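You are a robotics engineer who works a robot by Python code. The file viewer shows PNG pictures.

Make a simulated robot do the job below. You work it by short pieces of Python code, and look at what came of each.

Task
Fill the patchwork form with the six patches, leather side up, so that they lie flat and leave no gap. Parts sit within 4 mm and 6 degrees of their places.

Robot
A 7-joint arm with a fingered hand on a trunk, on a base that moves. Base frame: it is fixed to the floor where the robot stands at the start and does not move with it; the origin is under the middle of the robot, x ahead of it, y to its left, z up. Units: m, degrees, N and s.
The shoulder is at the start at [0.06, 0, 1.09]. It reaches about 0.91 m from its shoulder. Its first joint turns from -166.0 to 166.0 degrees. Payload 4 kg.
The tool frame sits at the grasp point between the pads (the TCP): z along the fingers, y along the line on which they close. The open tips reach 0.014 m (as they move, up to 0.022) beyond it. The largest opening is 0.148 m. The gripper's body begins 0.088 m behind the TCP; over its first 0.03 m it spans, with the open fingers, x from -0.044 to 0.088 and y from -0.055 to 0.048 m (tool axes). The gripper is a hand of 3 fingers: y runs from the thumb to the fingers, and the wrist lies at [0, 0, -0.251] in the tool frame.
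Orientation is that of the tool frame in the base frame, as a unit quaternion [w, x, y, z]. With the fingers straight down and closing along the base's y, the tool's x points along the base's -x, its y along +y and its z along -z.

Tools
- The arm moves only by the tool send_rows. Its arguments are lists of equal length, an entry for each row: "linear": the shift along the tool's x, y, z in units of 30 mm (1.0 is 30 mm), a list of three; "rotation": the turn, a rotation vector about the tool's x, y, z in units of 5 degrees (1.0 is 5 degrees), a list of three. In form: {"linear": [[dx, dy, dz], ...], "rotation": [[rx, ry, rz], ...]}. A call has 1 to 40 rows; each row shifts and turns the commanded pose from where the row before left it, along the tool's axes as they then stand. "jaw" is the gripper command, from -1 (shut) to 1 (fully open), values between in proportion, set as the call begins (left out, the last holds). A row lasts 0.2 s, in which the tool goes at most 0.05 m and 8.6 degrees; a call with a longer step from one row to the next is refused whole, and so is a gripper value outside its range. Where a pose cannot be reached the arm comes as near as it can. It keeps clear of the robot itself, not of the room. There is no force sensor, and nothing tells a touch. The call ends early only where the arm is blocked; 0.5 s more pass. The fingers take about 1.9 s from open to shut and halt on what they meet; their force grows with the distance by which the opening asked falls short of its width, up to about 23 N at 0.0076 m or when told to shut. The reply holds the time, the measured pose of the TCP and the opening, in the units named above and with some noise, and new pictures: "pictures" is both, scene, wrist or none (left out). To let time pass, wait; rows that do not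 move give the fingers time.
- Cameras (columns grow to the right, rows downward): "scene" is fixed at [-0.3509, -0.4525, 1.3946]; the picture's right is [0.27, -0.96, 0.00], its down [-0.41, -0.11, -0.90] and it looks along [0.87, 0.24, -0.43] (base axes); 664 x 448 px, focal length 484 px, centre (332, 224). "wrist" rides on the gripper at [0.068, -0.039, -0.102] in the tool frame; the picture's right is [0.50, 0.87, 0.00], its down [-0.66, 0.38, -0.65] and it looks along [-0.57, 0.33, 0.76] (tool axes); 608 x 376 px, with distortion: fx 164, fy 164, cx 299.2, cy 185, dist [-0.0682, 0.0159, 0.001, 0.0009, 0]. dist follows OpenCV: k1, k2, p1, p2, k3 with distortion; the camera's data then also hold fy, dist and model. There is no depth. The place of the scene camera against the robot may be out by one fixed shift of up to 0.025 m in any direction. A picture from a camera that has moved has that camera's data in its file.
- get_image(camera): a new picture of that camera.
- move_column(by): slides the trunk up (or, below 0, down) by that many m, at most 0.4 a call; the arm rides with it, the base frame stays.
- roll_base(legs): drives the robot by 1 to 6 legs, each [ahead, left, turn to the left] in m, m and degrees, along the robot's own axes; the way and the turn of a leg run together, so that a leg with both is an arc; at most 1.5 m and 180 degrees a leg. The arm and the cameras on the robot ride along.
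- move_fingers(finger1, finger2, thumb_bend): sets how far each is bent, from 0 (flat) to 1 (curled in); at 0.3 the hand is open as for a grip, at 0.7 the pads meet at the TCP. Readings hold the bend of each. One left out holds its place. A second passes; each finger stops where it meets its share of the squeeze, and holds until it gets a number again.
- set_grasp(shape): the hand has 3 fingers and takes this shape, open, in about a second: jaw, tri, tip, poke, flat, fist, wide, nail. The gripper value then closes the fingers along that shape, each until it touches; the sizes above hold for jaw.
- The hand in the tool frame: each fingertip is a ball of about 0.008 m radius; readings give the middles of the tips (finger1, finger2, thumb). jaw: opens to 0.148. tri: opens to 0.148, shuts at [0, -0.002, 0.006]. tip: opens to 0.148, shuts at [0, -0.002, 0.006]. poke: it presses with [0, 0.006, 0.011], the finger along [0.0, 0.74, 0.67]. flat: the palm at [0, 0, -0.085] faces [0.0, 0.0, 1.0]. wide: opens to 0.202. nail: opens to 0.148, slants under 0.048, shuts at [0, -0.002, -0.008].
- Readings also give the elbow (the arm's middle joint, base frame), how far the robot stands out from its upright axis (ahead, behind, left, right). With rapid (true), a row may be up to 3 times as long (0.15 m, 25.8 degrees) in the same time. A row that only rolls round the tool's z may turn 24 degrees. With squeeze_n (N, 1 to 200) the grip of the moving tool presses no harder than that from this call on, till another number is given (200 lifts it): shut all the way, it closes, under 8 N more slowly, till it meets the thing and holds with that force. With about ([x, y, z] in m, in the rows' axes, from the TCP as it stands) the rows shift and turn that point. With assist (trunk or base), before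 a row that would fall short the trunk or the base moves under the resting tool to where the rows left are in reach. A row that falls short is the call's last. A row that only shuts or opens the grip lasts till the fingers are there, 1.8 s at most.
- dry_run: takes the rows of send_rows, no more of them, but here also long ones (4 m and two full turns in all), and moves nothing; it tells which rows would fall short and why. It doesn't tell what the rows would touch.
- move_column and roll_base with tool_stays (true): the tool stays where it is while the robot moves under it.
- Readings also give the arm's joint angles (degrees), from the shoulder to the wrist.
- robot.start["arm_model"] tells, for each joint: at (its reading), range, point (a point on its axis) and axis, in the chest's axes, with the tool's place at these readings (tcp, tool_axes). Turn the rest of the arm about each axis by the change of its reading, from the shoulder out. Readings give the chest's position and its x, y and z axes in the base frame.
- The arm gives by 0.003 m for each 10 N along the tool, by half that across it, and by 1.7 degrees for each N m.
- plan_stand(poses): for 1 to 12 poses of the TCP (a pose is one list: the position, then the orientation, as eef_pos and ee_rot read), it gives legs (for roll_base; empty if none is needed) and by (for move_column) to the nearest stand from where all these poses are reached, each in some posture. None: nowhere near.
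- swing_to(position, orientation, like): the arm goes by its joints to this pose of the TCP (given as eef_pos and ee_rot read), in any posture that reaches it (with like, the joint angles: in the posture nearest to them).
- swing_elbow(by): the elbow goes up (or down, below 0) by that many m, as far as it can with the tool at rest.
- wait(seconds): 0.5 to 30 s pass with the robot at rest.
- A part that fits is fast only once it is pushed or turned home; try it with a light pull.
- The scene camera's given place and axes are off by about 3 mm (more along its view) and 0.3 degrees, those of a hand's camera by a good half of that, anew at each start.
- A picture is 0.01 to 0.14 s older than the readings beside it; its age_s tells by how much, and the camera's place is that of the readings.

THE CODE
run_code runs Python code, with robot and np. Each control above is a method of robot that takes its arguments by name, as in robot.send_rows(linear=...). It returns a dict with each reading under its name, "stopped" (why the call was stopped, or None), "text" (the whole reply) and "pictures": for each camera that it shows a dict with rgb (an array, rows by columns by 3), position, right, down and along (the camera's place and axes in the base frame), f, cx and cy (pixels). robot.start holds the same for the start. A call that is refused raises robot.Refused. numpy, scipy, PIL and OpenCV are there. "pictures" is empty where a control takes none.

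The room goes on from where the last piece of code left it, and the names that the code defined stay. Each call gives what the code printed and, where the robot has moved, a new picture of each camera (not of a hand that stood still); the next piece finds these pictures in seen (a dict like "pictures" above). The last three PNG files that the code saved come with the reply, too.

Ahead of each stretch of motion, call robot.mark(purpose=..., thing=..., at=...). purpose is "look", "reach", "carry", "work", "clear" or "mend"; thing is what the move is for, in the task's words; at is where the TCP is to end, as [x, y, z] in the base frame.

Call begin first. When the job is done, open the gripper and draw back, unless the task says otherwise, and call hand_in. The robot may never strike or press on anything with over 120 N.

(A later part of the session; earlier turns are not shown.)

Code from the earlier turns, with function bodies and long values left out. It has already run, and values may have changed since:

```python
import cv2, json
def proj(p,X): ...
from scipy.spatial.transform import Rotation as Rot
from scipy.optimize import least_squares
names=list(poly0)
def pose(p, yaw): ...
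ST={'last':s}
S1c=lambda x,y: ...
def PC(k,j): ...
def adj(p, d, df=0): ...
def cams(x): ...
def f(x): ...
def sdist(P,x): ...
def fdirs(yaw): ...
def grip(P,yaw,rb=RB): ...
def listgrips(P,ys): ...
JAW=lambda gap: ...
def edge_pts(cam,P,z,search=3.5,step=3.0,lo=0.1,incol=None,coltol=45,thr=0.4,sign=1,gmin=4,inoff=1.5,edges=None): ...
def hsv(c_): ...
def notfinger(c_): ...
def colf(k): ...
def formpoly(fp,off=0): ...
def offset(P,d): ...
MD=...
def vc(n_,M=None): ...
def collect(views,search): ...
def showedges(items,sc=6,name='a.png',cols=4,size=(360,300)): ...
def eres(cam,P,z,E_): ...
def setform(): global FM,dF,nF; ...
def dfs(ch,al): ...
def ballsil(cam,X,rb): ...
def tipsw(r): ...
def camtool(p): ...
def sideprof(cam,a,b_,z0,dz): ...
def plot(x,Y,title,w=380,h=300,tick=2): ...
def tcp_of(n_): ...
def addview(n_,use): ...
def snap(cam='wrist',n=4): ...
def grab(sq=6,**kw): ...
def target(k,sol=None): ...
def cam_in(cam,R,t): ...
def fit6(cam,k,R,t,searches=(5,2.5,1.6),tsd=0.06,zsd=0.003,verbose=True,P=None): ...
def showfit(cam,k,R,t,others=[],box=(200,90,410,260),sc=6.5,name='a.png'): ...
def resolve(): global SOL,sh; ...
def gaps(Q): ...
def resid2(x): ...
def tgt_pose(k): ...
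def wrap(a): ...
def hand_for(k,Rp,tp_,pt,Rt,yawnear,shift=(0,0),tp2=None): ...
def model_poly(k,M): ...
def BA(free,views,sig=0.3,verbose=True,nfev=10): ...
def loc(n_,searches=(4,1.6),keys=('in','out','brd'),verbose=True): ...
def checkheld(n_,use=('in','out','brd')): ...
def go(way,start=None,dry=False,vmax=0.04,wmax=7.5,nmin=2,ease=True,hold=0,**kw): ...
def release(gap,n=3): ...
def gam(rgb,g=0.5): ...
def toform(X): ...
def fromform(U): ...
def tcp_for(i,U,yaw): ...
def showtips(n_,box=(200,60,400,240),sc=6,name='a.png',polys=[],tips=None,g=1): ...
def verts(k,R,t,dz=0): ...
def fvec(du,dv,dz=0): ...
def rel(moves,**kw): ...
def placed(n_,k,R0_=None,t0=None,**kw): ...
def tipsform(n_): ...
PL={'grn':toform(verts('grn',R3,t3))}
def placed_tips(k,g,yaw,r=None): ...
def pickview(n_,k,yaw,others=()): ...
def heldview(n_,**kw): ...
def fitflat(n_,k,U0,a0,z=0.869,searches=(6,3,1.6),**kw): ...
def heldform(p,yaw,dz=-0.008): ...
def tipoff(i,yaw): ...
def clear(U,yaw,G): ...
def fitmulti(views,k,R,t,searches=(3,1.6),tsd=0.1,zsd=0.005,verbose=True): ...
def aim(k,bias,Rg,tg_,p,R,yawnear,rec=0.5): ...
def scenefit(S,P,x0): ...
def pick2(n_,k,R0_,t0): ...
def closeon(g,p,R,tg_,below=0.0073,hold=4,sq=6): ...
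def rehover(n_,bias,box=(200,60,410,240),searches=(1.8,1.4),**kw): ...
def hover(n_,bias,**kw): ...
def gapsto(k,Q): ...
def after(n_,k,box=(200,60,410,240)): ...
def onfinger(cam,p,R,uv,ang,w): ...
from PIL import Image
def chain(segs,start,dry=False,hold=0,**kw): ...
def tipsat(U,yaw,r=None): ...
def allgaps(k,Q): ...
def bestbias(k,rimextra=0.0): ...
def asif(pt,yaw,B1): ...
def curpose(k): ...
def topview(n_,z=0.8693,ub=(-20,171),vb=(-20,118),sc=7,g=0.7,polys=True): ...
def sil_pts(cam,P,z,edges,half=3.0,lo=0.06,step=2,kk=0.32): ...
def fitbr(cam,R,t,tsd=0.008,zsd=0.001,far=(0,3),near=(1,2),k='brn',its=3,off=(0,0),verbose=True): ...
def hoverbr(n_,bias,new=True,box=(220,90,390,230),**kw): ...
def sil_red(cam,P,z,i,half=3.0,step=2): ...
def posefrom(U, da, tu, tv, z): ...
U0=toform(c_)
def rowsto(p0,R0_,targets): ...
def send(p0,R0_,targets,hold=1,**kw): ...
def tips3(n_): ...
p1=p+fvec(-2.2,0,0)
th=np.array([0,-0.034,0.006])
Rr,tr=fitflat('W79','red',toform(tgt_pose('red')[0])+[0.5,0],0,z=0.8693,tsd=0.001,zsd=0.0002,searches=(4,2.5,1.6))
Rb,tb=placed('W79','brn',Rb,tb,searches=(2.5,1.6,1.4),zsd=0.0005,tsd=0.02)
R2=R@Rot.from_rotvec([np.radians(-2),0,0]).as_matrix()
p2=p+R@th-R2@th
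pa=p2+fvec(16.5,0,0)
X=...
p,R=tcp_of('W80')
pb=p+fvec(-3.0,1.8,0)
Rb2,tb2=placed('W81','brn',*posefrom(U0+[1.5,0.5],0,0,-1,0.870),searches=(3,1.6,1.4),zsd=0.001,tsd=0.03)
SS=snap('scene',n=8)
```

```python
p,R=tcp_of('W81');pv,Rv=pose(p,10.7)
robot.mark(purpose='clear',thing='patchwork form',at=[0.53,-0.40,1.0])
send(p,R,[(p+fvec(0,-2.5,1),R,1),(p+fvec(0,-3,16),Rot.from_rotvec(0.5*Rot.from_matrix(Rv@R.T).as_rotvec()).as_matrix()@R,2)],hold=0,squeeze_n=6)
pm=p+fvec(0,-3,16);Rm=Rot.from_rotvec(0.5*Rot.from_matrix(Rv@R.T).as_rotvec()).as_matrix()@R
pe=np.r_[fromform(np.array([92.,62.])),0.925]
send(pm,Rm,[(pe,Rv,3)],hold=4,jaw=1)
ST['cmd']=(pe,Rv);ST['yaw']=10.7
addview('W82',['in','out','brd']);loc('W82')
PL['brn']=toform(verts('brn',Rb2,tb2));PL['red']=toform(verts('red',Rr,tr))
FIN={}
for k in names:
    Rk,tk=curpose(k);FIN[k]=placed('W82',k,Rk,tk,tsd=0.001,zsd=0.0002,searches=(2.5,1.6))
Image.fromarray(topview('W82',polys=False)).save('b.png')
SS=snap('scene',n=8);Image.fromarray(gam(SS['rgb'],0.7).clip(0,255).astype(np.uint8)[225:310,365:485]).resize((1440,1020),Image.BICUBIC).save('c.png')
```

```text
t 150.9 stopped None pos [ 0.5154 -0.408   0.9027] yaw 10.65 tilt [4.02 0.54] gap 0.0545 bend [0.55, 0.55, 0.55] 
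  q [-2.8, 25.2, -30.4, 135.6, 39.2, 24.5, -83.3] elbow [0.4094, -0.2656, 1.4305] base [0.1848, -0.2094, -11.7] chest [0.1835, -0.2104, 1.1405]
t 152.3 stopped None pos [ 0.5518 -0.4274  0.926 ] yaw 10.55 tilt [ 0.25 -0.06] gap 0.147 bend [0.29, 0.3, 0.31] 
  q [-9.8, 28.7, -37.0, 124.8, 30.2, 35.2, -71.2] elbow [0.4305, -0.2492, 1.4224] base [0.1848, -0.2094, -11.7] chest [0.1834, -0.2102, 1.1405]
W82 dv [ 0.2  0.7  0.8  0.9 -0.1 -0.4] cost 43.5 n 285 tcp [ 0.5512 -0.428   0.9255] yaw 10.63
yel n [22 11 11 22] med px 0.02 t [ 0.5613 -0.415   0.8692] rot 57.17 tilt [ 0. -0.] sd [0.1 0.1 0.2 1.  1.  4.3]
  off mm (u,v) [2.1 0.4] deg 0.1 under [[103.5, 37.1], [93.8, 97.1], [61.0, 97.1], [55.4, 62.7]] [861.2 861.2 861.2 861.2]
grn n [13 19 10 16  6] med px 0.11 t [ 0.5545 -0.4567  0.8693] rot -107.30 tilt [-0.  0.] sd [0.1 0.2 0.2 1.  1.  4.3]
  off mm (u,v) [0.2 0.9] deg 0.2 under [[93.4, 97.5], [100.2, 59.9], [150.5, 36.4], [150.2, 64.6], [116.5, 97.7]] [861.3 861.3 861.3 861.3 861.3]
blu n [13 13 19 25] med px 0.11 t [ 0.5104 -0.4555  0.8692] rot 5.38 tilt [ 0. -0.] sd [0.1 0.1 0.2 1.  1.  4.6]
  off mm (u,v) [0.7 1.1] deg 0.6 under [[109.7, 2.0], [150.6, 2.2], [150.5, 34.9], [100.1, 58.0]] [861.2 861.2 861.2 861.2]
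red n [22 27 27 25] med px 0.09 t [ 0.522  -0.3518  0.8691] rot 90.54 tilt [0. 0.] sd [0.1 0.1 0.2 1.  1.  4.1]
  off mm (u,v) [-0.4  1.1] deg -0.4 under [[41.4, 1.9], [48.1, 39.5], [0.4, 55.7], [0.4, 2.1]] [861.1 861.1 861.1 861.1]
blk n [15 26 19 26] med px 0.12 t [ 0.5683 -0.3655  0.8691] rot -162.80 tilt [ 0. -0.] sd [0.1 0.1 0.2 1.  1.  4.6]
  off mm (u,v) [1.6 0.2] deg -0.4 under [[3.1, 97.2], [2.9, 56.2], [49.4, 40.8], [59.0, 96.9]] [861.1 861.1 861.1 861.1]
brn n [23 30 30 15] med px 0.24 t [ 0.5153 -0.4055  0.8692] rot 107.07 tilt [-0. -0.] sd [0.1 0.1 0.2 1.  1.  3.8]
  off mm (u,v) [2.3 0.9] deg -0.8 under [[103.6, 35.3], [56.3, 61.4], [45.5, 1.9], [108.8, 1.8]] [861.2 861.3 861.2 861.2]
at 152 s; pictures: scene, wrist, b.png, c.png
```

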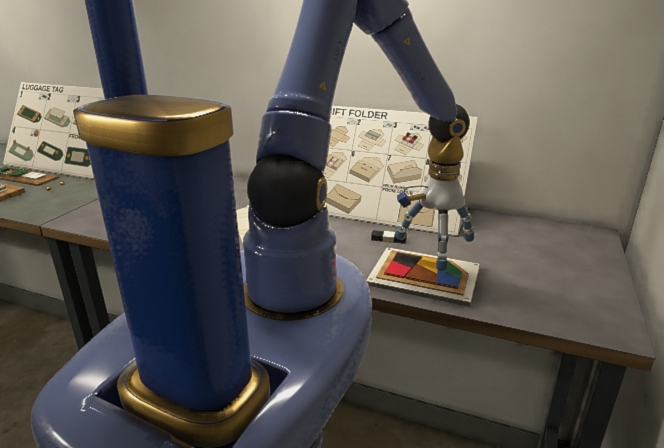

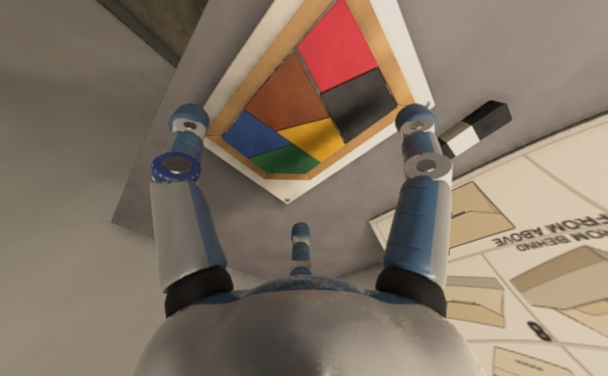

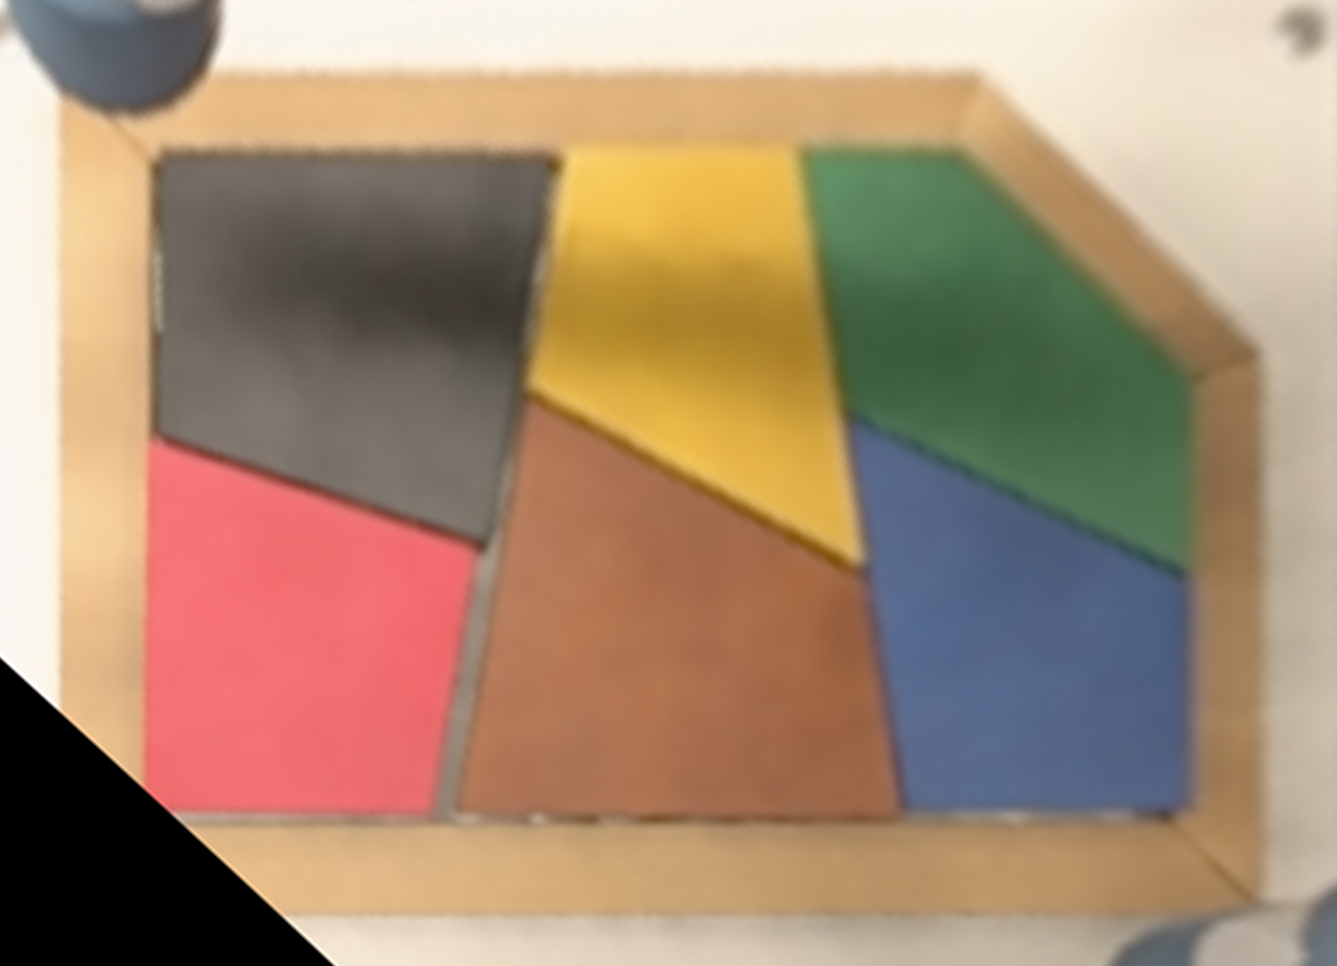

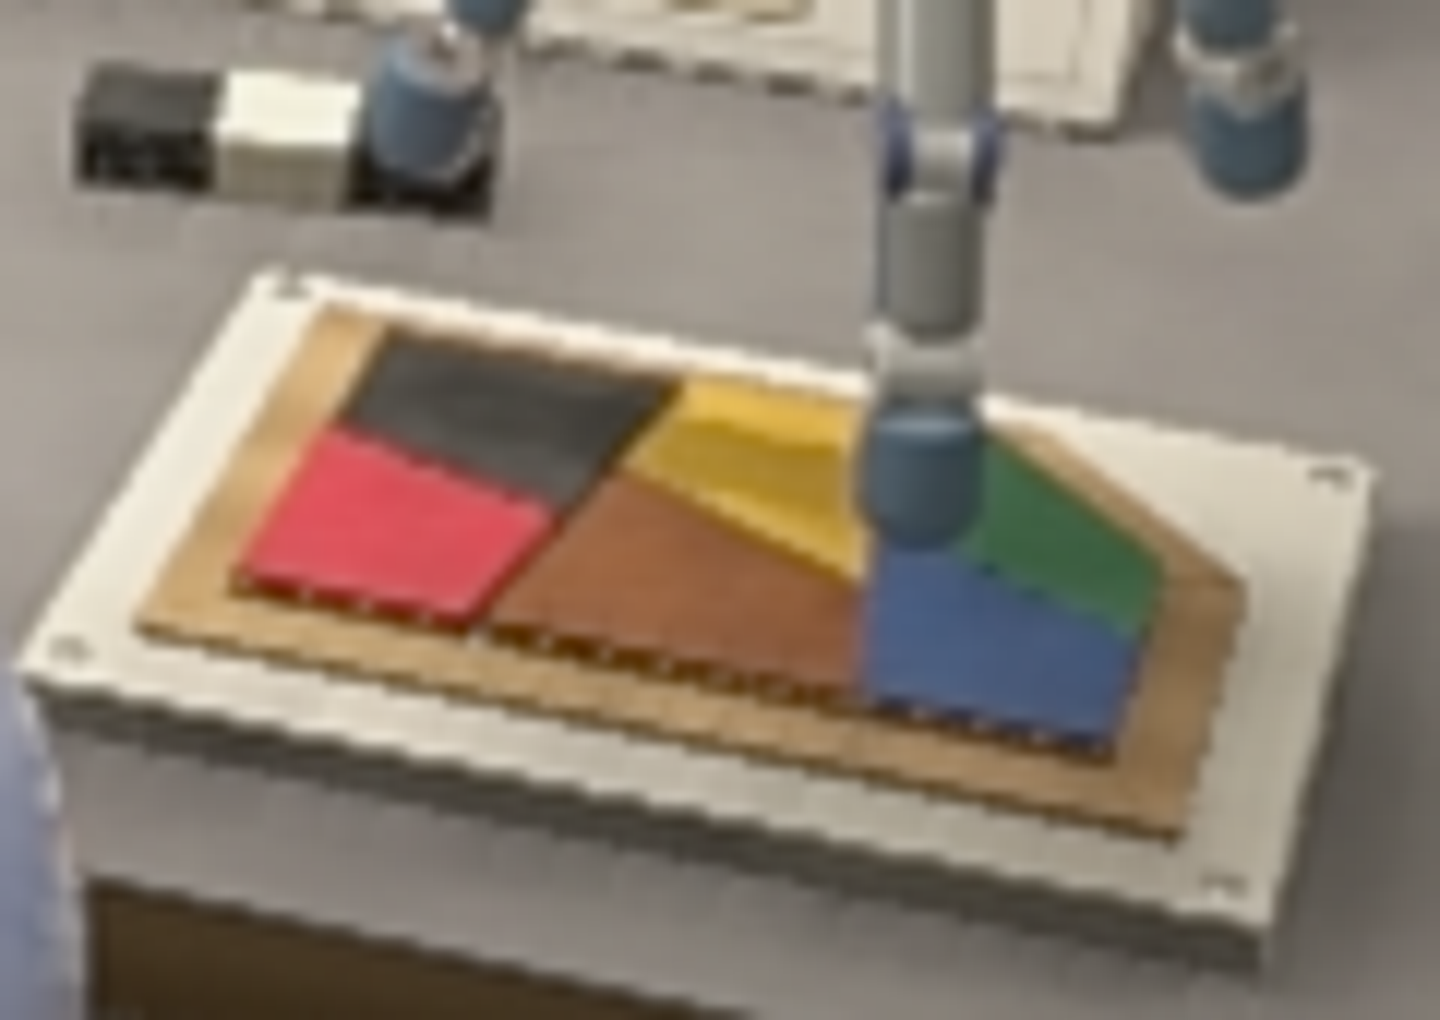

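```python
robot.mark(purpose='clear',thing='patchwork form',at=[0.545,-0.45,1.03])
r=go([((0.545,-0.45,1.03),10.7)],start=ST['cmd'],vmax=0.04,hold=1)
addview('W83',['in','out','brd']);loc('W83')
for k in names:
    PL[k]=toform(verts(k,*FIN[k]))
    print(k,gapsto(k,PL[k]))
    fitmulti(['W82','W83']+(['W50','W53'] if k in('yel','grn','blu') else []),k,*FIN[k])
# scene camera: map the plane of the patch tops with the four outer top corners of the patchwork
SS=snap('scene',n=10);sc=12
im=cv2.resize(gam(SS['rgb'],0.7).astype(np.float32),None,fx=sc,fy=sc,interpolation=cv2.INTER_CUBIC).clip(0,255).astype(np.uint8)
allv=np.vstack([fromform(PL[k]) for k in names]);px=proj(SS,np.c_[allv,np.full(len(allv),0.8693)])
Pout=model_poly('out',MD);po=proj(SS,np.c_[Pout[0],np.full(len(Pout[0]),Pout[1])]);print(po.round(1))
Image.fromarray(im[230*sc:310*sc,365*sc:485*sc]).save('c.png')
Image.fromarray(topview('W83',polys=False)).save('b.png')
```

```text
t 153.7 stopped None pos [ 0.5451 -0.4483  1.0294] yaw 10.55 tilt [ 0.25 -0.06] gap 0.1463 bend [0.29, 0.3, 0.31] 
  q [-16.5, 17.4, -48.1, 118.2, 16.8, 51.1, -63.0] elbow [0.3666, -0.2391, 1.4531] base [0.1848, -0.2094, -11.7] chest [0.1835, -0.2103, 1.1407]
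  err mm [ 0.1  1.7 -0.6] 6 rows [[0.0723, 0.0408, 0.0054], [-0.07, 0.0404, 0.0063], [-0.0002, -0.0819, 0.0058]]
W83 dv [ 0.1  0.2  1.1 -0.6 -0.5  0.1] cost 23.4 n 283 tcp [ 0.5452 -0.4504  1.0282] yaw 10.59
yel {'grn': -0.4, 'blu': -0.3, 'blk': 2.6, 'brn': 1.3, 'back': 0.7}
yel ['W82', 'W83', 'W50', 'W53'] med px [0.51, 0.61, 0.11, 0.26] [66, 28, 61, 39] z 0.8708 tilt [0.7 3.3] off [ 1.1 -0.6] deg -1.3 
   under [[102.1, 35.5], [93.8, 95.8], [61.1, 96.5], [54.7, 62.2]] [864.3 863.4 861.5 861.4]
grn {'blu': 1.8, 'yel': -0.3, 'right': 0.5, 'cut': 0.3, 'back': 0.0}
grn ['W82', 'W83', 'W50', 'W53'] med px [0.2, 0.24, 0.1, 0.1] [64, 46, 74, 88] z 0.8692 tilt [0.  2.1] off [0.5 0.7] deg -0.7 
   under [[94.4, 97.9], [100.6, 60.1], [150.4, 35.8], [150.6, 64.0], [117.5, 97.7]] [860.3 860.3 862.  862.1 861.1]
blu {'grn': 1.3, 'yel': 0.0, 'brn': 0.8, 'front': 2.0, 'right': 0.4}
blu ['W82', 'W83', 'W50', 'W53'] med px [0.14, 0.22, 0.27, 0.07] [69, 46, 53, 62] z 0.8713 tilt [ 4.1 -1.4] off [-0.5  1. ] deg -1.3 
   under [[107.7, 1.9], [148.5, 0.8], [149.6, 33.3], [100.0, 58.1]] [865.2 864.6 862.2 861.2]
red {'blk': 0.9, 'brn': 3.9, 'front': 1.9, 'left': 0.4}
red ['W82', 'W83'] med px [0.09, 0.09] [101, 68] z 0.8693 tilt [2.  3.7] off [-0.6  1.1] deg -0.5 
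   under [[41.6, 1.6], [48.4, 39.2], [0.9, 55.5], [0.7, 2.0]] [863.3 862.7 859.1 860.5]
blk {'yel': 2.0, 'red': 1.3, 'brn': 2.8, 'back': 0.6, 'left': 2.9}
blk ['W82', 'W83'] med px [0.1, 0.12] [82, 45] z 0.8698 tilt [2.  1.1] off [1.6 0. ] deg -1.2 
   under [[3.6, 97.1], [2.8, 56.0], [49.2, 40.1], [59.4, 96.1]] [860.4 861.7 863.3 861.7]
brn {'blu': 0.4, 'yel': 0.6, 'red': 4.1, 'blk': 3.1, 'front': 1.8}
brn ['W82', 'W83'] med px [0.18, 0.17] [100, 70] z 0.8703 tilt [-5.3  0.6] off [2.2 0.8] deg -0.6 
   under [[103.5, 36.0], [56.1, 61.9], [45.6, 2.5], [108.8, 2.7]] [863.3 865.7 860.2 860.2]
[[375.7 281.4]
 [464.  299.6]
 [469.7 278.3]
 [452.4 265.3]
 [391.8 254.1]]
at 154 s; pictures: scene, wrist, c.png, b.png
```

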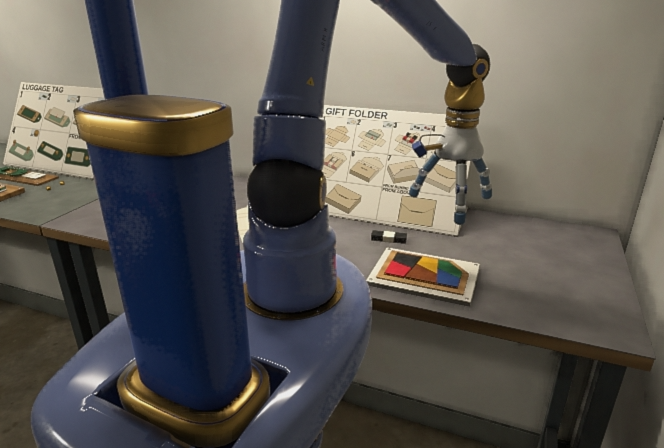

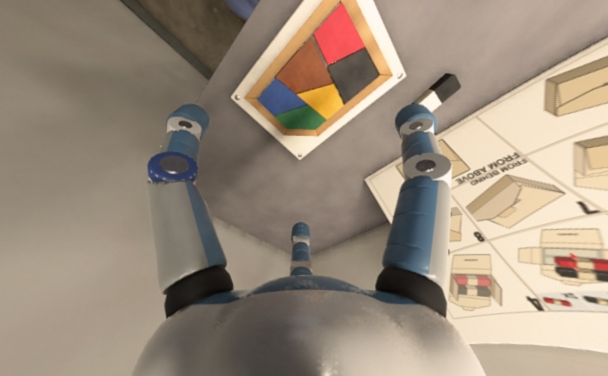

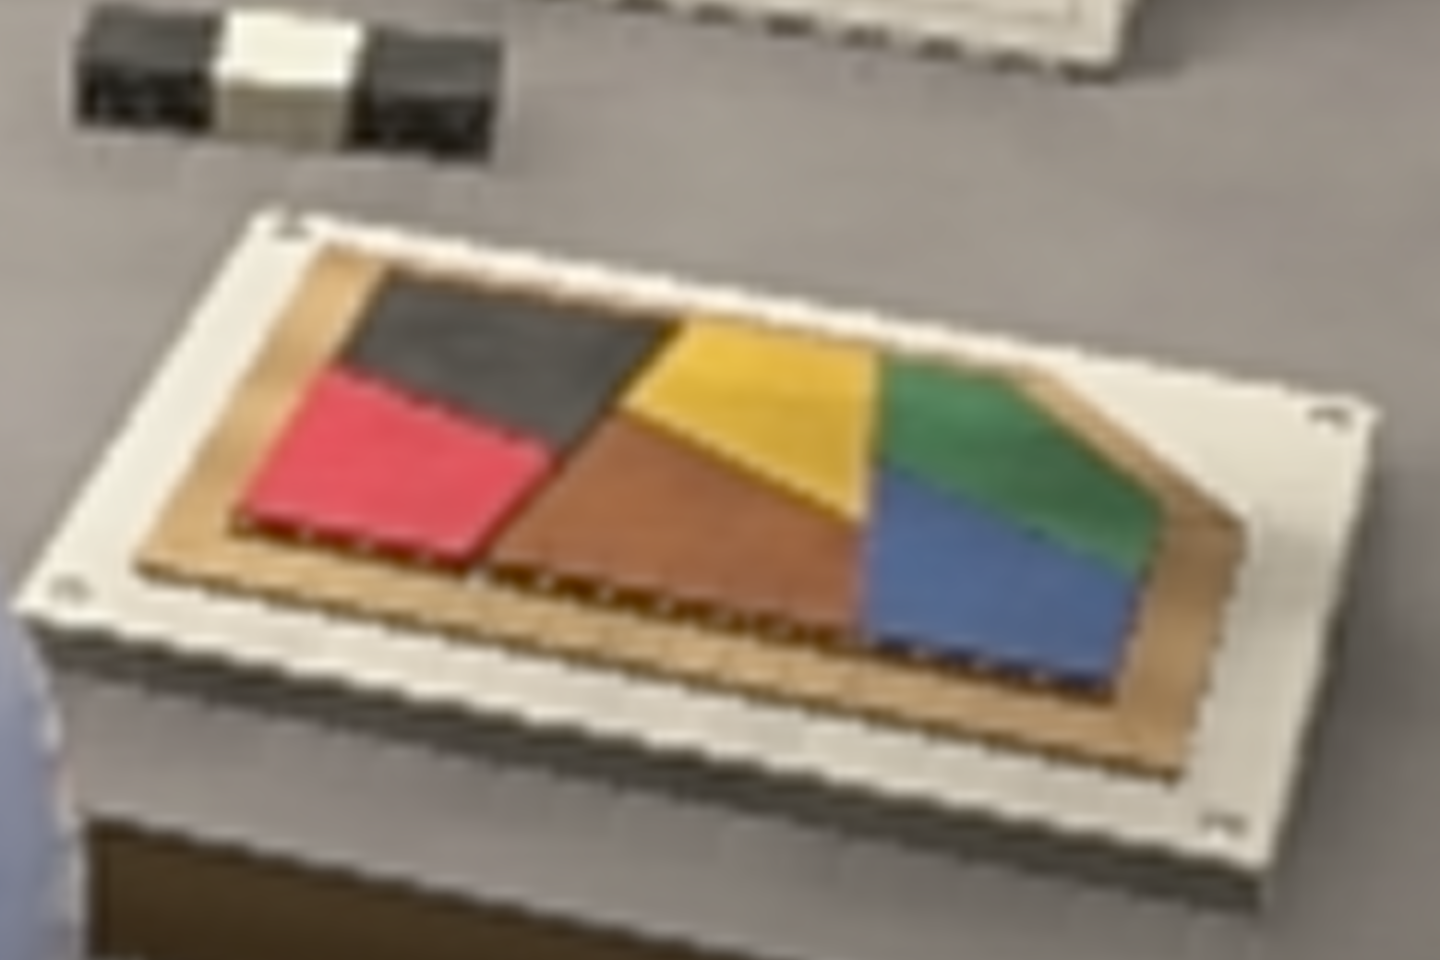

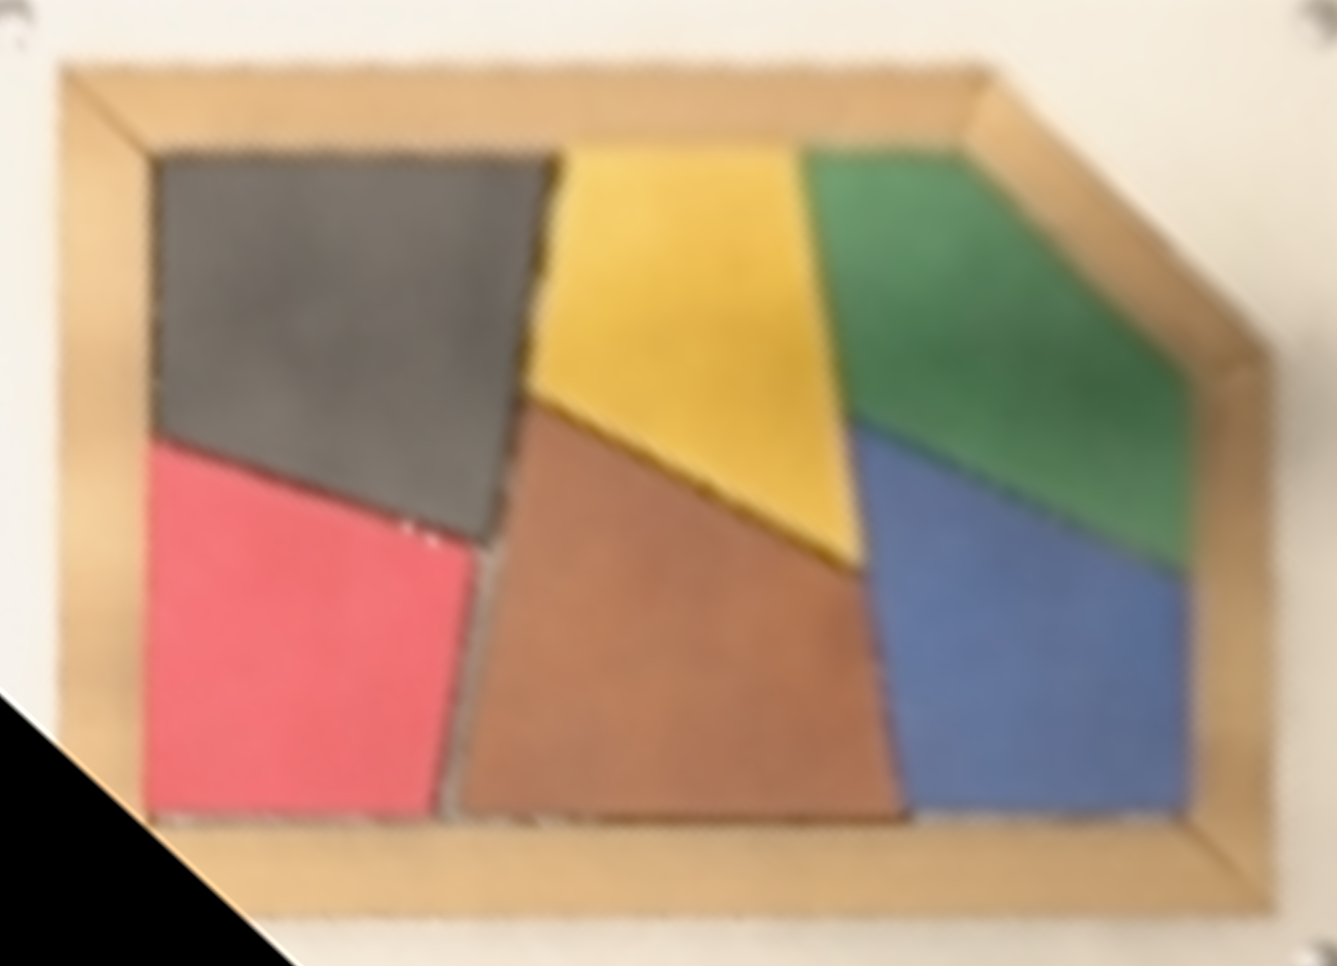

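```python
S2=dict(SS);Po,zo=model_poly('out',MD)
for se in (2.5,1.5,1.2):
    E_=edge_pts(S2,Po,zo,search=se,step=1.5,lo=0.1,edges=[1,2,3,4]);E0=edge_pts(S2,Po,zo,search=se,step=1.5,lo=0.1,edges=[0]);E_=np.r_[E_,E0]
    def f(x):
        c=dict(S2);c['cx']=S2['cx']+x[0];c['cy']=S2['cy']+x[1];return eres(c,Po,zo,E_)
    o=least_squares(f,[0.01,0.01],loss='soft_l1',f_scale=0.3);S2['cx']+=o.x[0];S2['cy']+=o.x[1];print(o.x.round(2),[np.median(o.fun[E_[:,0]==i]).round(2) for i in range(5)])
print('px per 3.5 mm of height',(proj(S2,np.array([[0.54,-0.4,0.8728]]))-proj(S2,np.array([[0.54,-0.4,0.8693]]))).round(2))
for k in names:
    P=fromform(PL[k]);E_=edge_pts(S2,P,0.8693,search=2,step=1.2,lo=0.15,inoff=1.0);e=eres(S2,P,0.8693,E_)
    print(k,[(i,round(float(np.median(e[E_[:,0]==i])),2)) for i in range(len(P)) if (E_[:,0]==i).sum()>2])
im=cv2.resize(gam(SS['rgb'],0.7).astype(np.float32),None,fx=14,fy=14,interpolation=cv2.INTER_CUBIC).clip(0,255).astype(np.uint8)
for k in names:
    P=fromform(PL[k]);cv2.polylines(im,[((proj(S2,np.c_[P,np.full(len(P),0.8693)])*14-.5)*16).astype(np.int32)],True,(0,255,255),1,cv2.LINE_AA,4)
cv2.polylines(im,[((proj(S2,np.c_[Po,np.full(len(Po),zo)])*14-.5)*16).astype(np.int32)],True,(255,255,255),1,cv2.LINE_AA,4)
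Image.fromarray(im[243*14:303*14,372*14:473*14]).save('a.png')
a=np.asarray(robot.start['pictures']['scene']['rgb']);Image.fromarray(np.vstack([a,SS['rgb'].clip(0,255).astype(np.uint8)])).resize((996,1344)).save('b.png')
```

```text
[-2.24  0.8 ] [np.float64(0.17), np.float64(0.36), np.float64(2.58), np.float64(0.03), np.float64(0.49)]
[-0.35  0.06] [np.float64(0.08), np.float64(0.69), np.float64(-0.99), np.float64(0.11), np.float64(0.2)]
[-0.02  0.03] [np.float64(0.07), np.float64(0.68), np.float64(-1.0), np.float64(0.03), np.float64(0.22)]
px per 3.5 mm of height [[ 0.13 -1.44]]
yel [(0, 1.74), (1, 1.07), (2, -0.99), (3, -0.73)]
grn [(0, -1.74), (2, -0.25), (3, -1.19)]
blu [(0, -0.38), (1, 0.31), (3, -1.73)]
red [(0, -0.36), (1, 0.88), (2, 0.12), (3, -0.29)]
blk [(0, 0.85), (1, -0.14), (2, -0.84), (3, -1.39)]
brn [(0, 0.78), (1, 0.12), (2, -0.38), (3, -1.39)]
at 154 s; pictures: a.png, b.png
```

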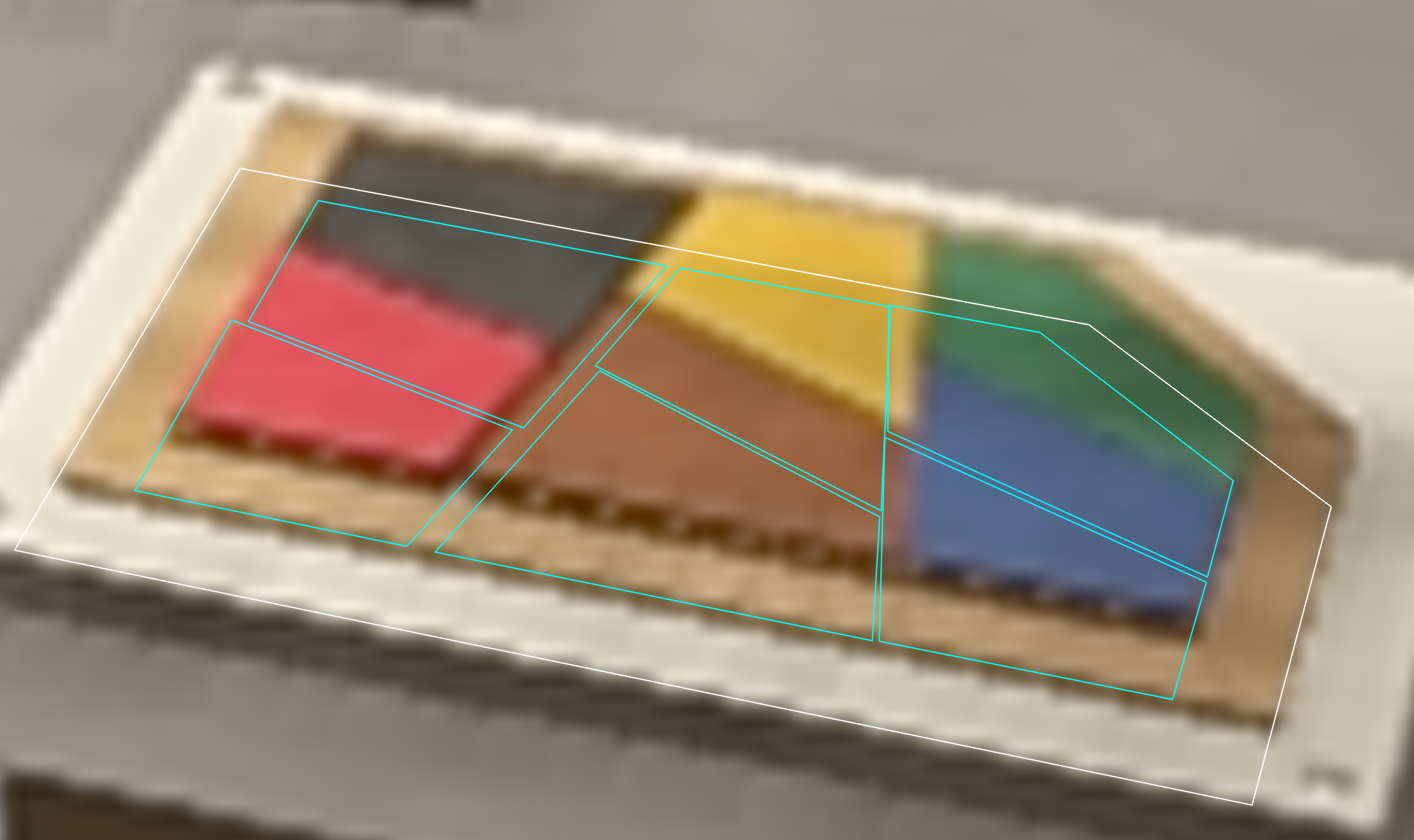

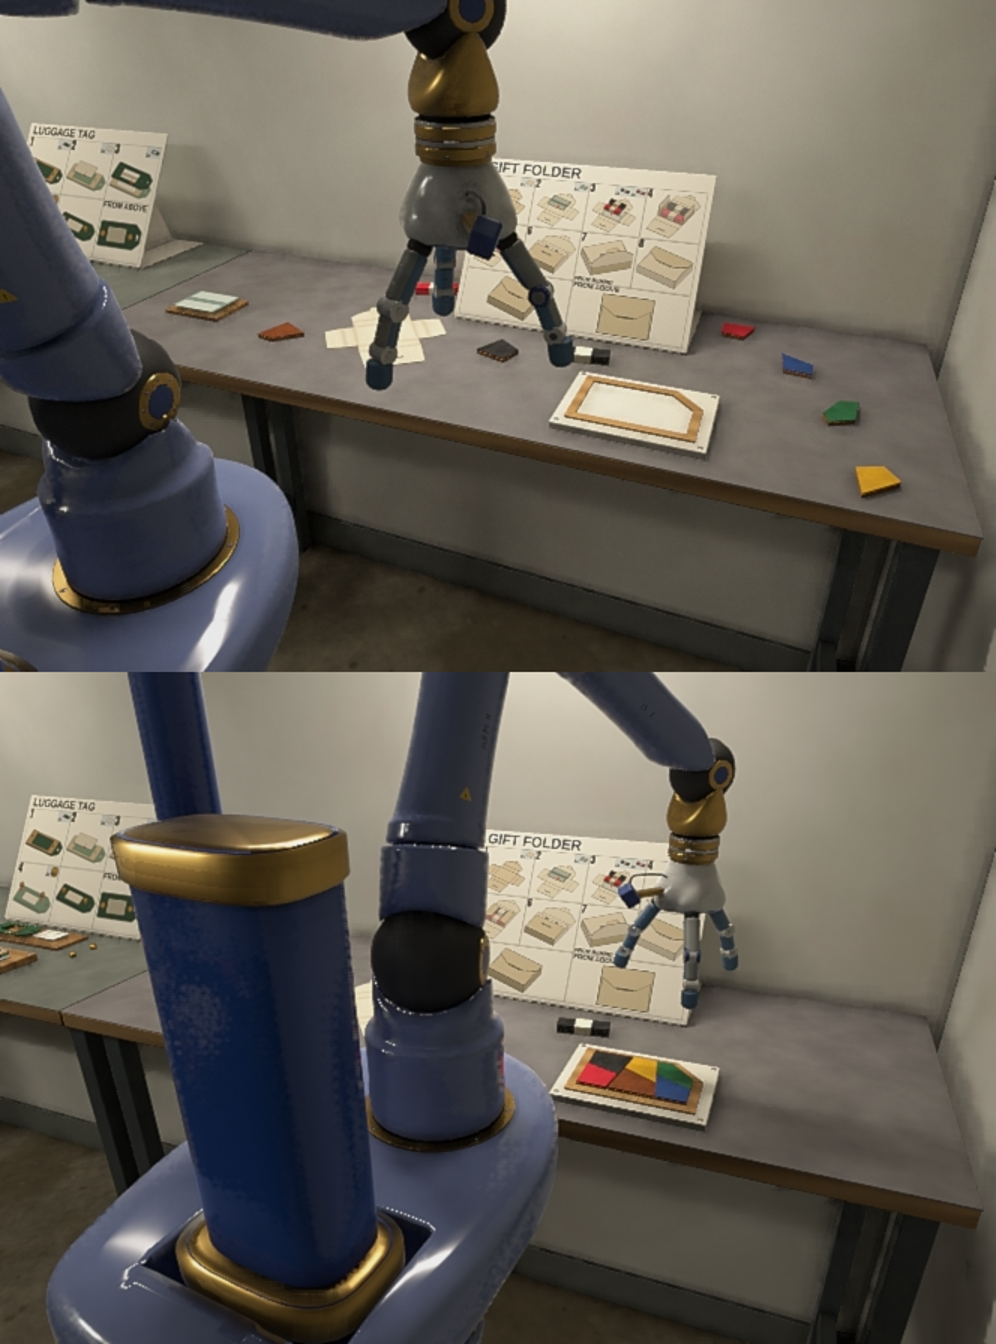

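```python
S2['cx']+=2.5;S2['cy']-=5.4
def camx(x):
    c=dict(S2);c['position']=np.array(S2['position'])+np.array(x)/1000;return c
for se in (1.5,1.2,1.0):
    E_=edge_pts(S2,Po,zo,search=se,step=1.5,lo=0.12,edges=[1,2,4],thr=0.9)
    Pb,zb=model_poly('brd',MD);Eb=edge_pts(S2,Pb,zb,search=se,step=1.5,lo=0.12,thr=0.9)
    f=lambda x:np.r_[eres(camx(x),Po,zo,E_),eres(camx(x),Pb,zb,Eb),np.array(x)/20]
    o=least_squares(f,[0.01,0.01,0.01],loss='soft_l1',f_scale=0.3);S2=camx(o.x)
    print(o.x.round(1),[np.median(eres(S2,Po,zo,E_)[E_[:,0]==i]).round(2) for i in (1,2,4)],[np.median(eres(S2,Pb,zb,Eb)[Eb[:,0]==i]).round(2) for i in range(4)])
im=cv2.resize(gam(SS['rgb'],0.7).astype(np.float32),None,fx=14,fy=14,interpolation=cv2.INTER_CUBIC).clip(0,255).astype(np.uint8)
for k in names:
    P=fromform(PL[k]);cv2.polylines(im,[((proj(S2,np.c_[P,np.full(len(P),0.8693)])*14-.5)*16).astype(np.int32)],True,(0,255,255),1,cv2.LINE_AA,4)
    E_=edge_pts(S2,P,0.8693,search=1.8,step=1.2,lo=0.15,inoff=1.0);e=eres(S2,P,0.8693,E_)
    print(k,[(i,round(float(np.median(e[E_[:,0]==i])),2)) for i in range(len(P)) if (E_[:,0]==i).sum()>2])
cv2.polylines(im,[((proj(S2,np.c_[Po,np.full(len(Po),zo)])*14-.5)*16).astype(np.int32)],True,(255,255,255),1,cv2.LINE_AA,4)
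Image.fromarray(im[243*14:303*14,372*14:473*14]).save('a.png')
```

```text
[-9.6 -0.3  5. ] [np.float64(0.18), np.float64(-0.15), np.float64(-0.03)] [np.float64(-0.09), np.float64(-0.04), np.float64(-0.01), np.float64(0.06)]
[-0.1 -0.   0.1] [np.float64(0.22), np.float64(-0.18), np.float64(-0.02)] [np.float64(-0.08), np.float64(-0.05), np.float64(-0.0), np.float64(0.08)]
[-0.1 -0.   0.1] [np.float64(0.22), np.float64(-0.18), np.float64(-0.02)] [np.float64(-0.09), np.float64(-0.05), np.float64(-0.0), np.float64(0.08)]
yel [(0, -0.21), (1, 1.07), (2, 0.26), (3, 0.1)]
grn [(0, -0.03), (1, -0.58), (2, -0.29), (3, -0.04), (4, 0.87)]
blu [(0, -0.38), (1, 0.22), (2, 0.0), (3, 0.4)]
red [(0, -0.26), (1, -0.05), (2, -0.12), (3, 0.01)]
blk [(0, 0.27), (1, 0.4), (2, 0.51), (3, 0.19)]
brn [(0, 0.2), (1, 0.45), (2, -0.24), (3, -0.07)]
at 154 s; pictures: a.png
```

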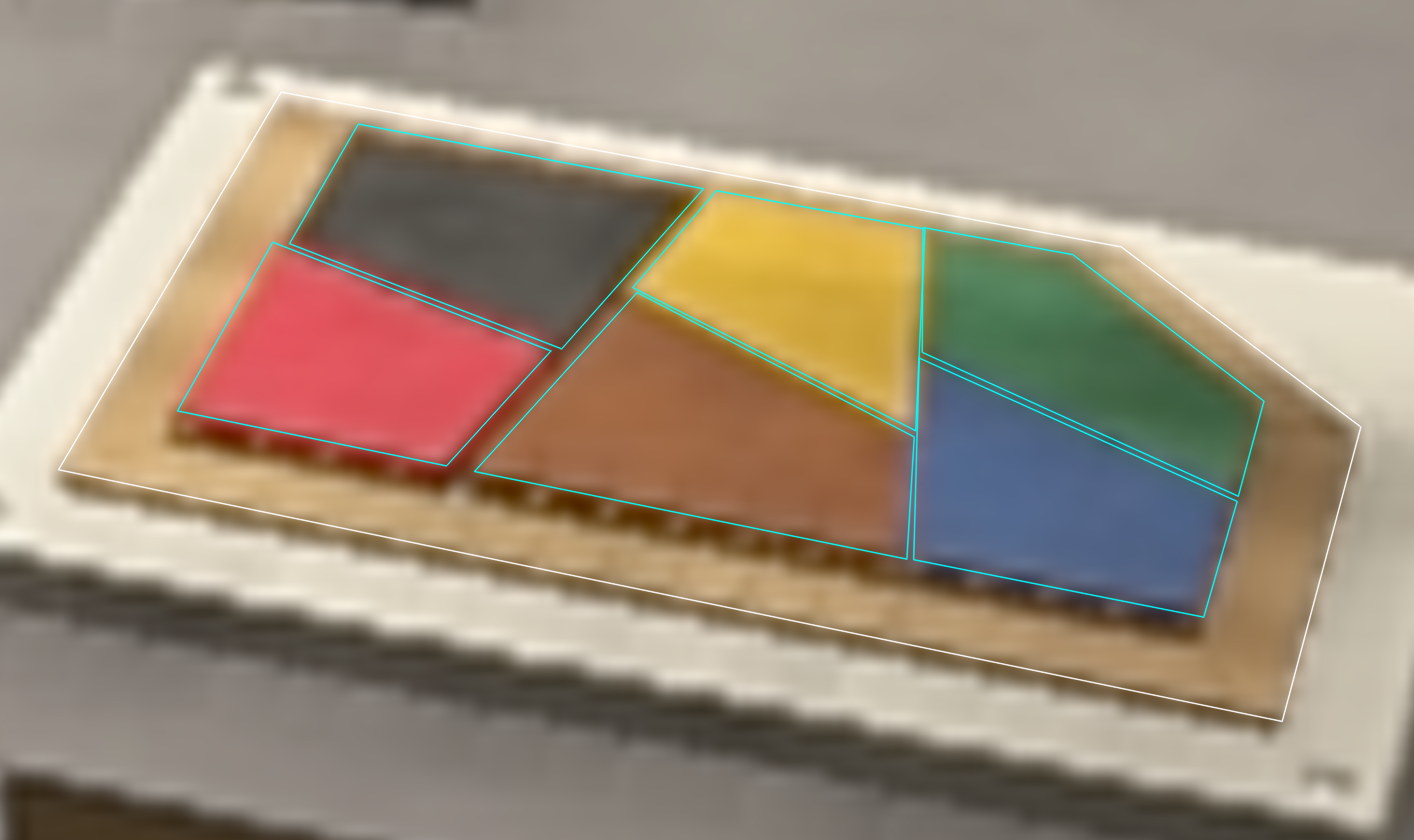

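Request:
hand_in()

```text
Handed in.
```

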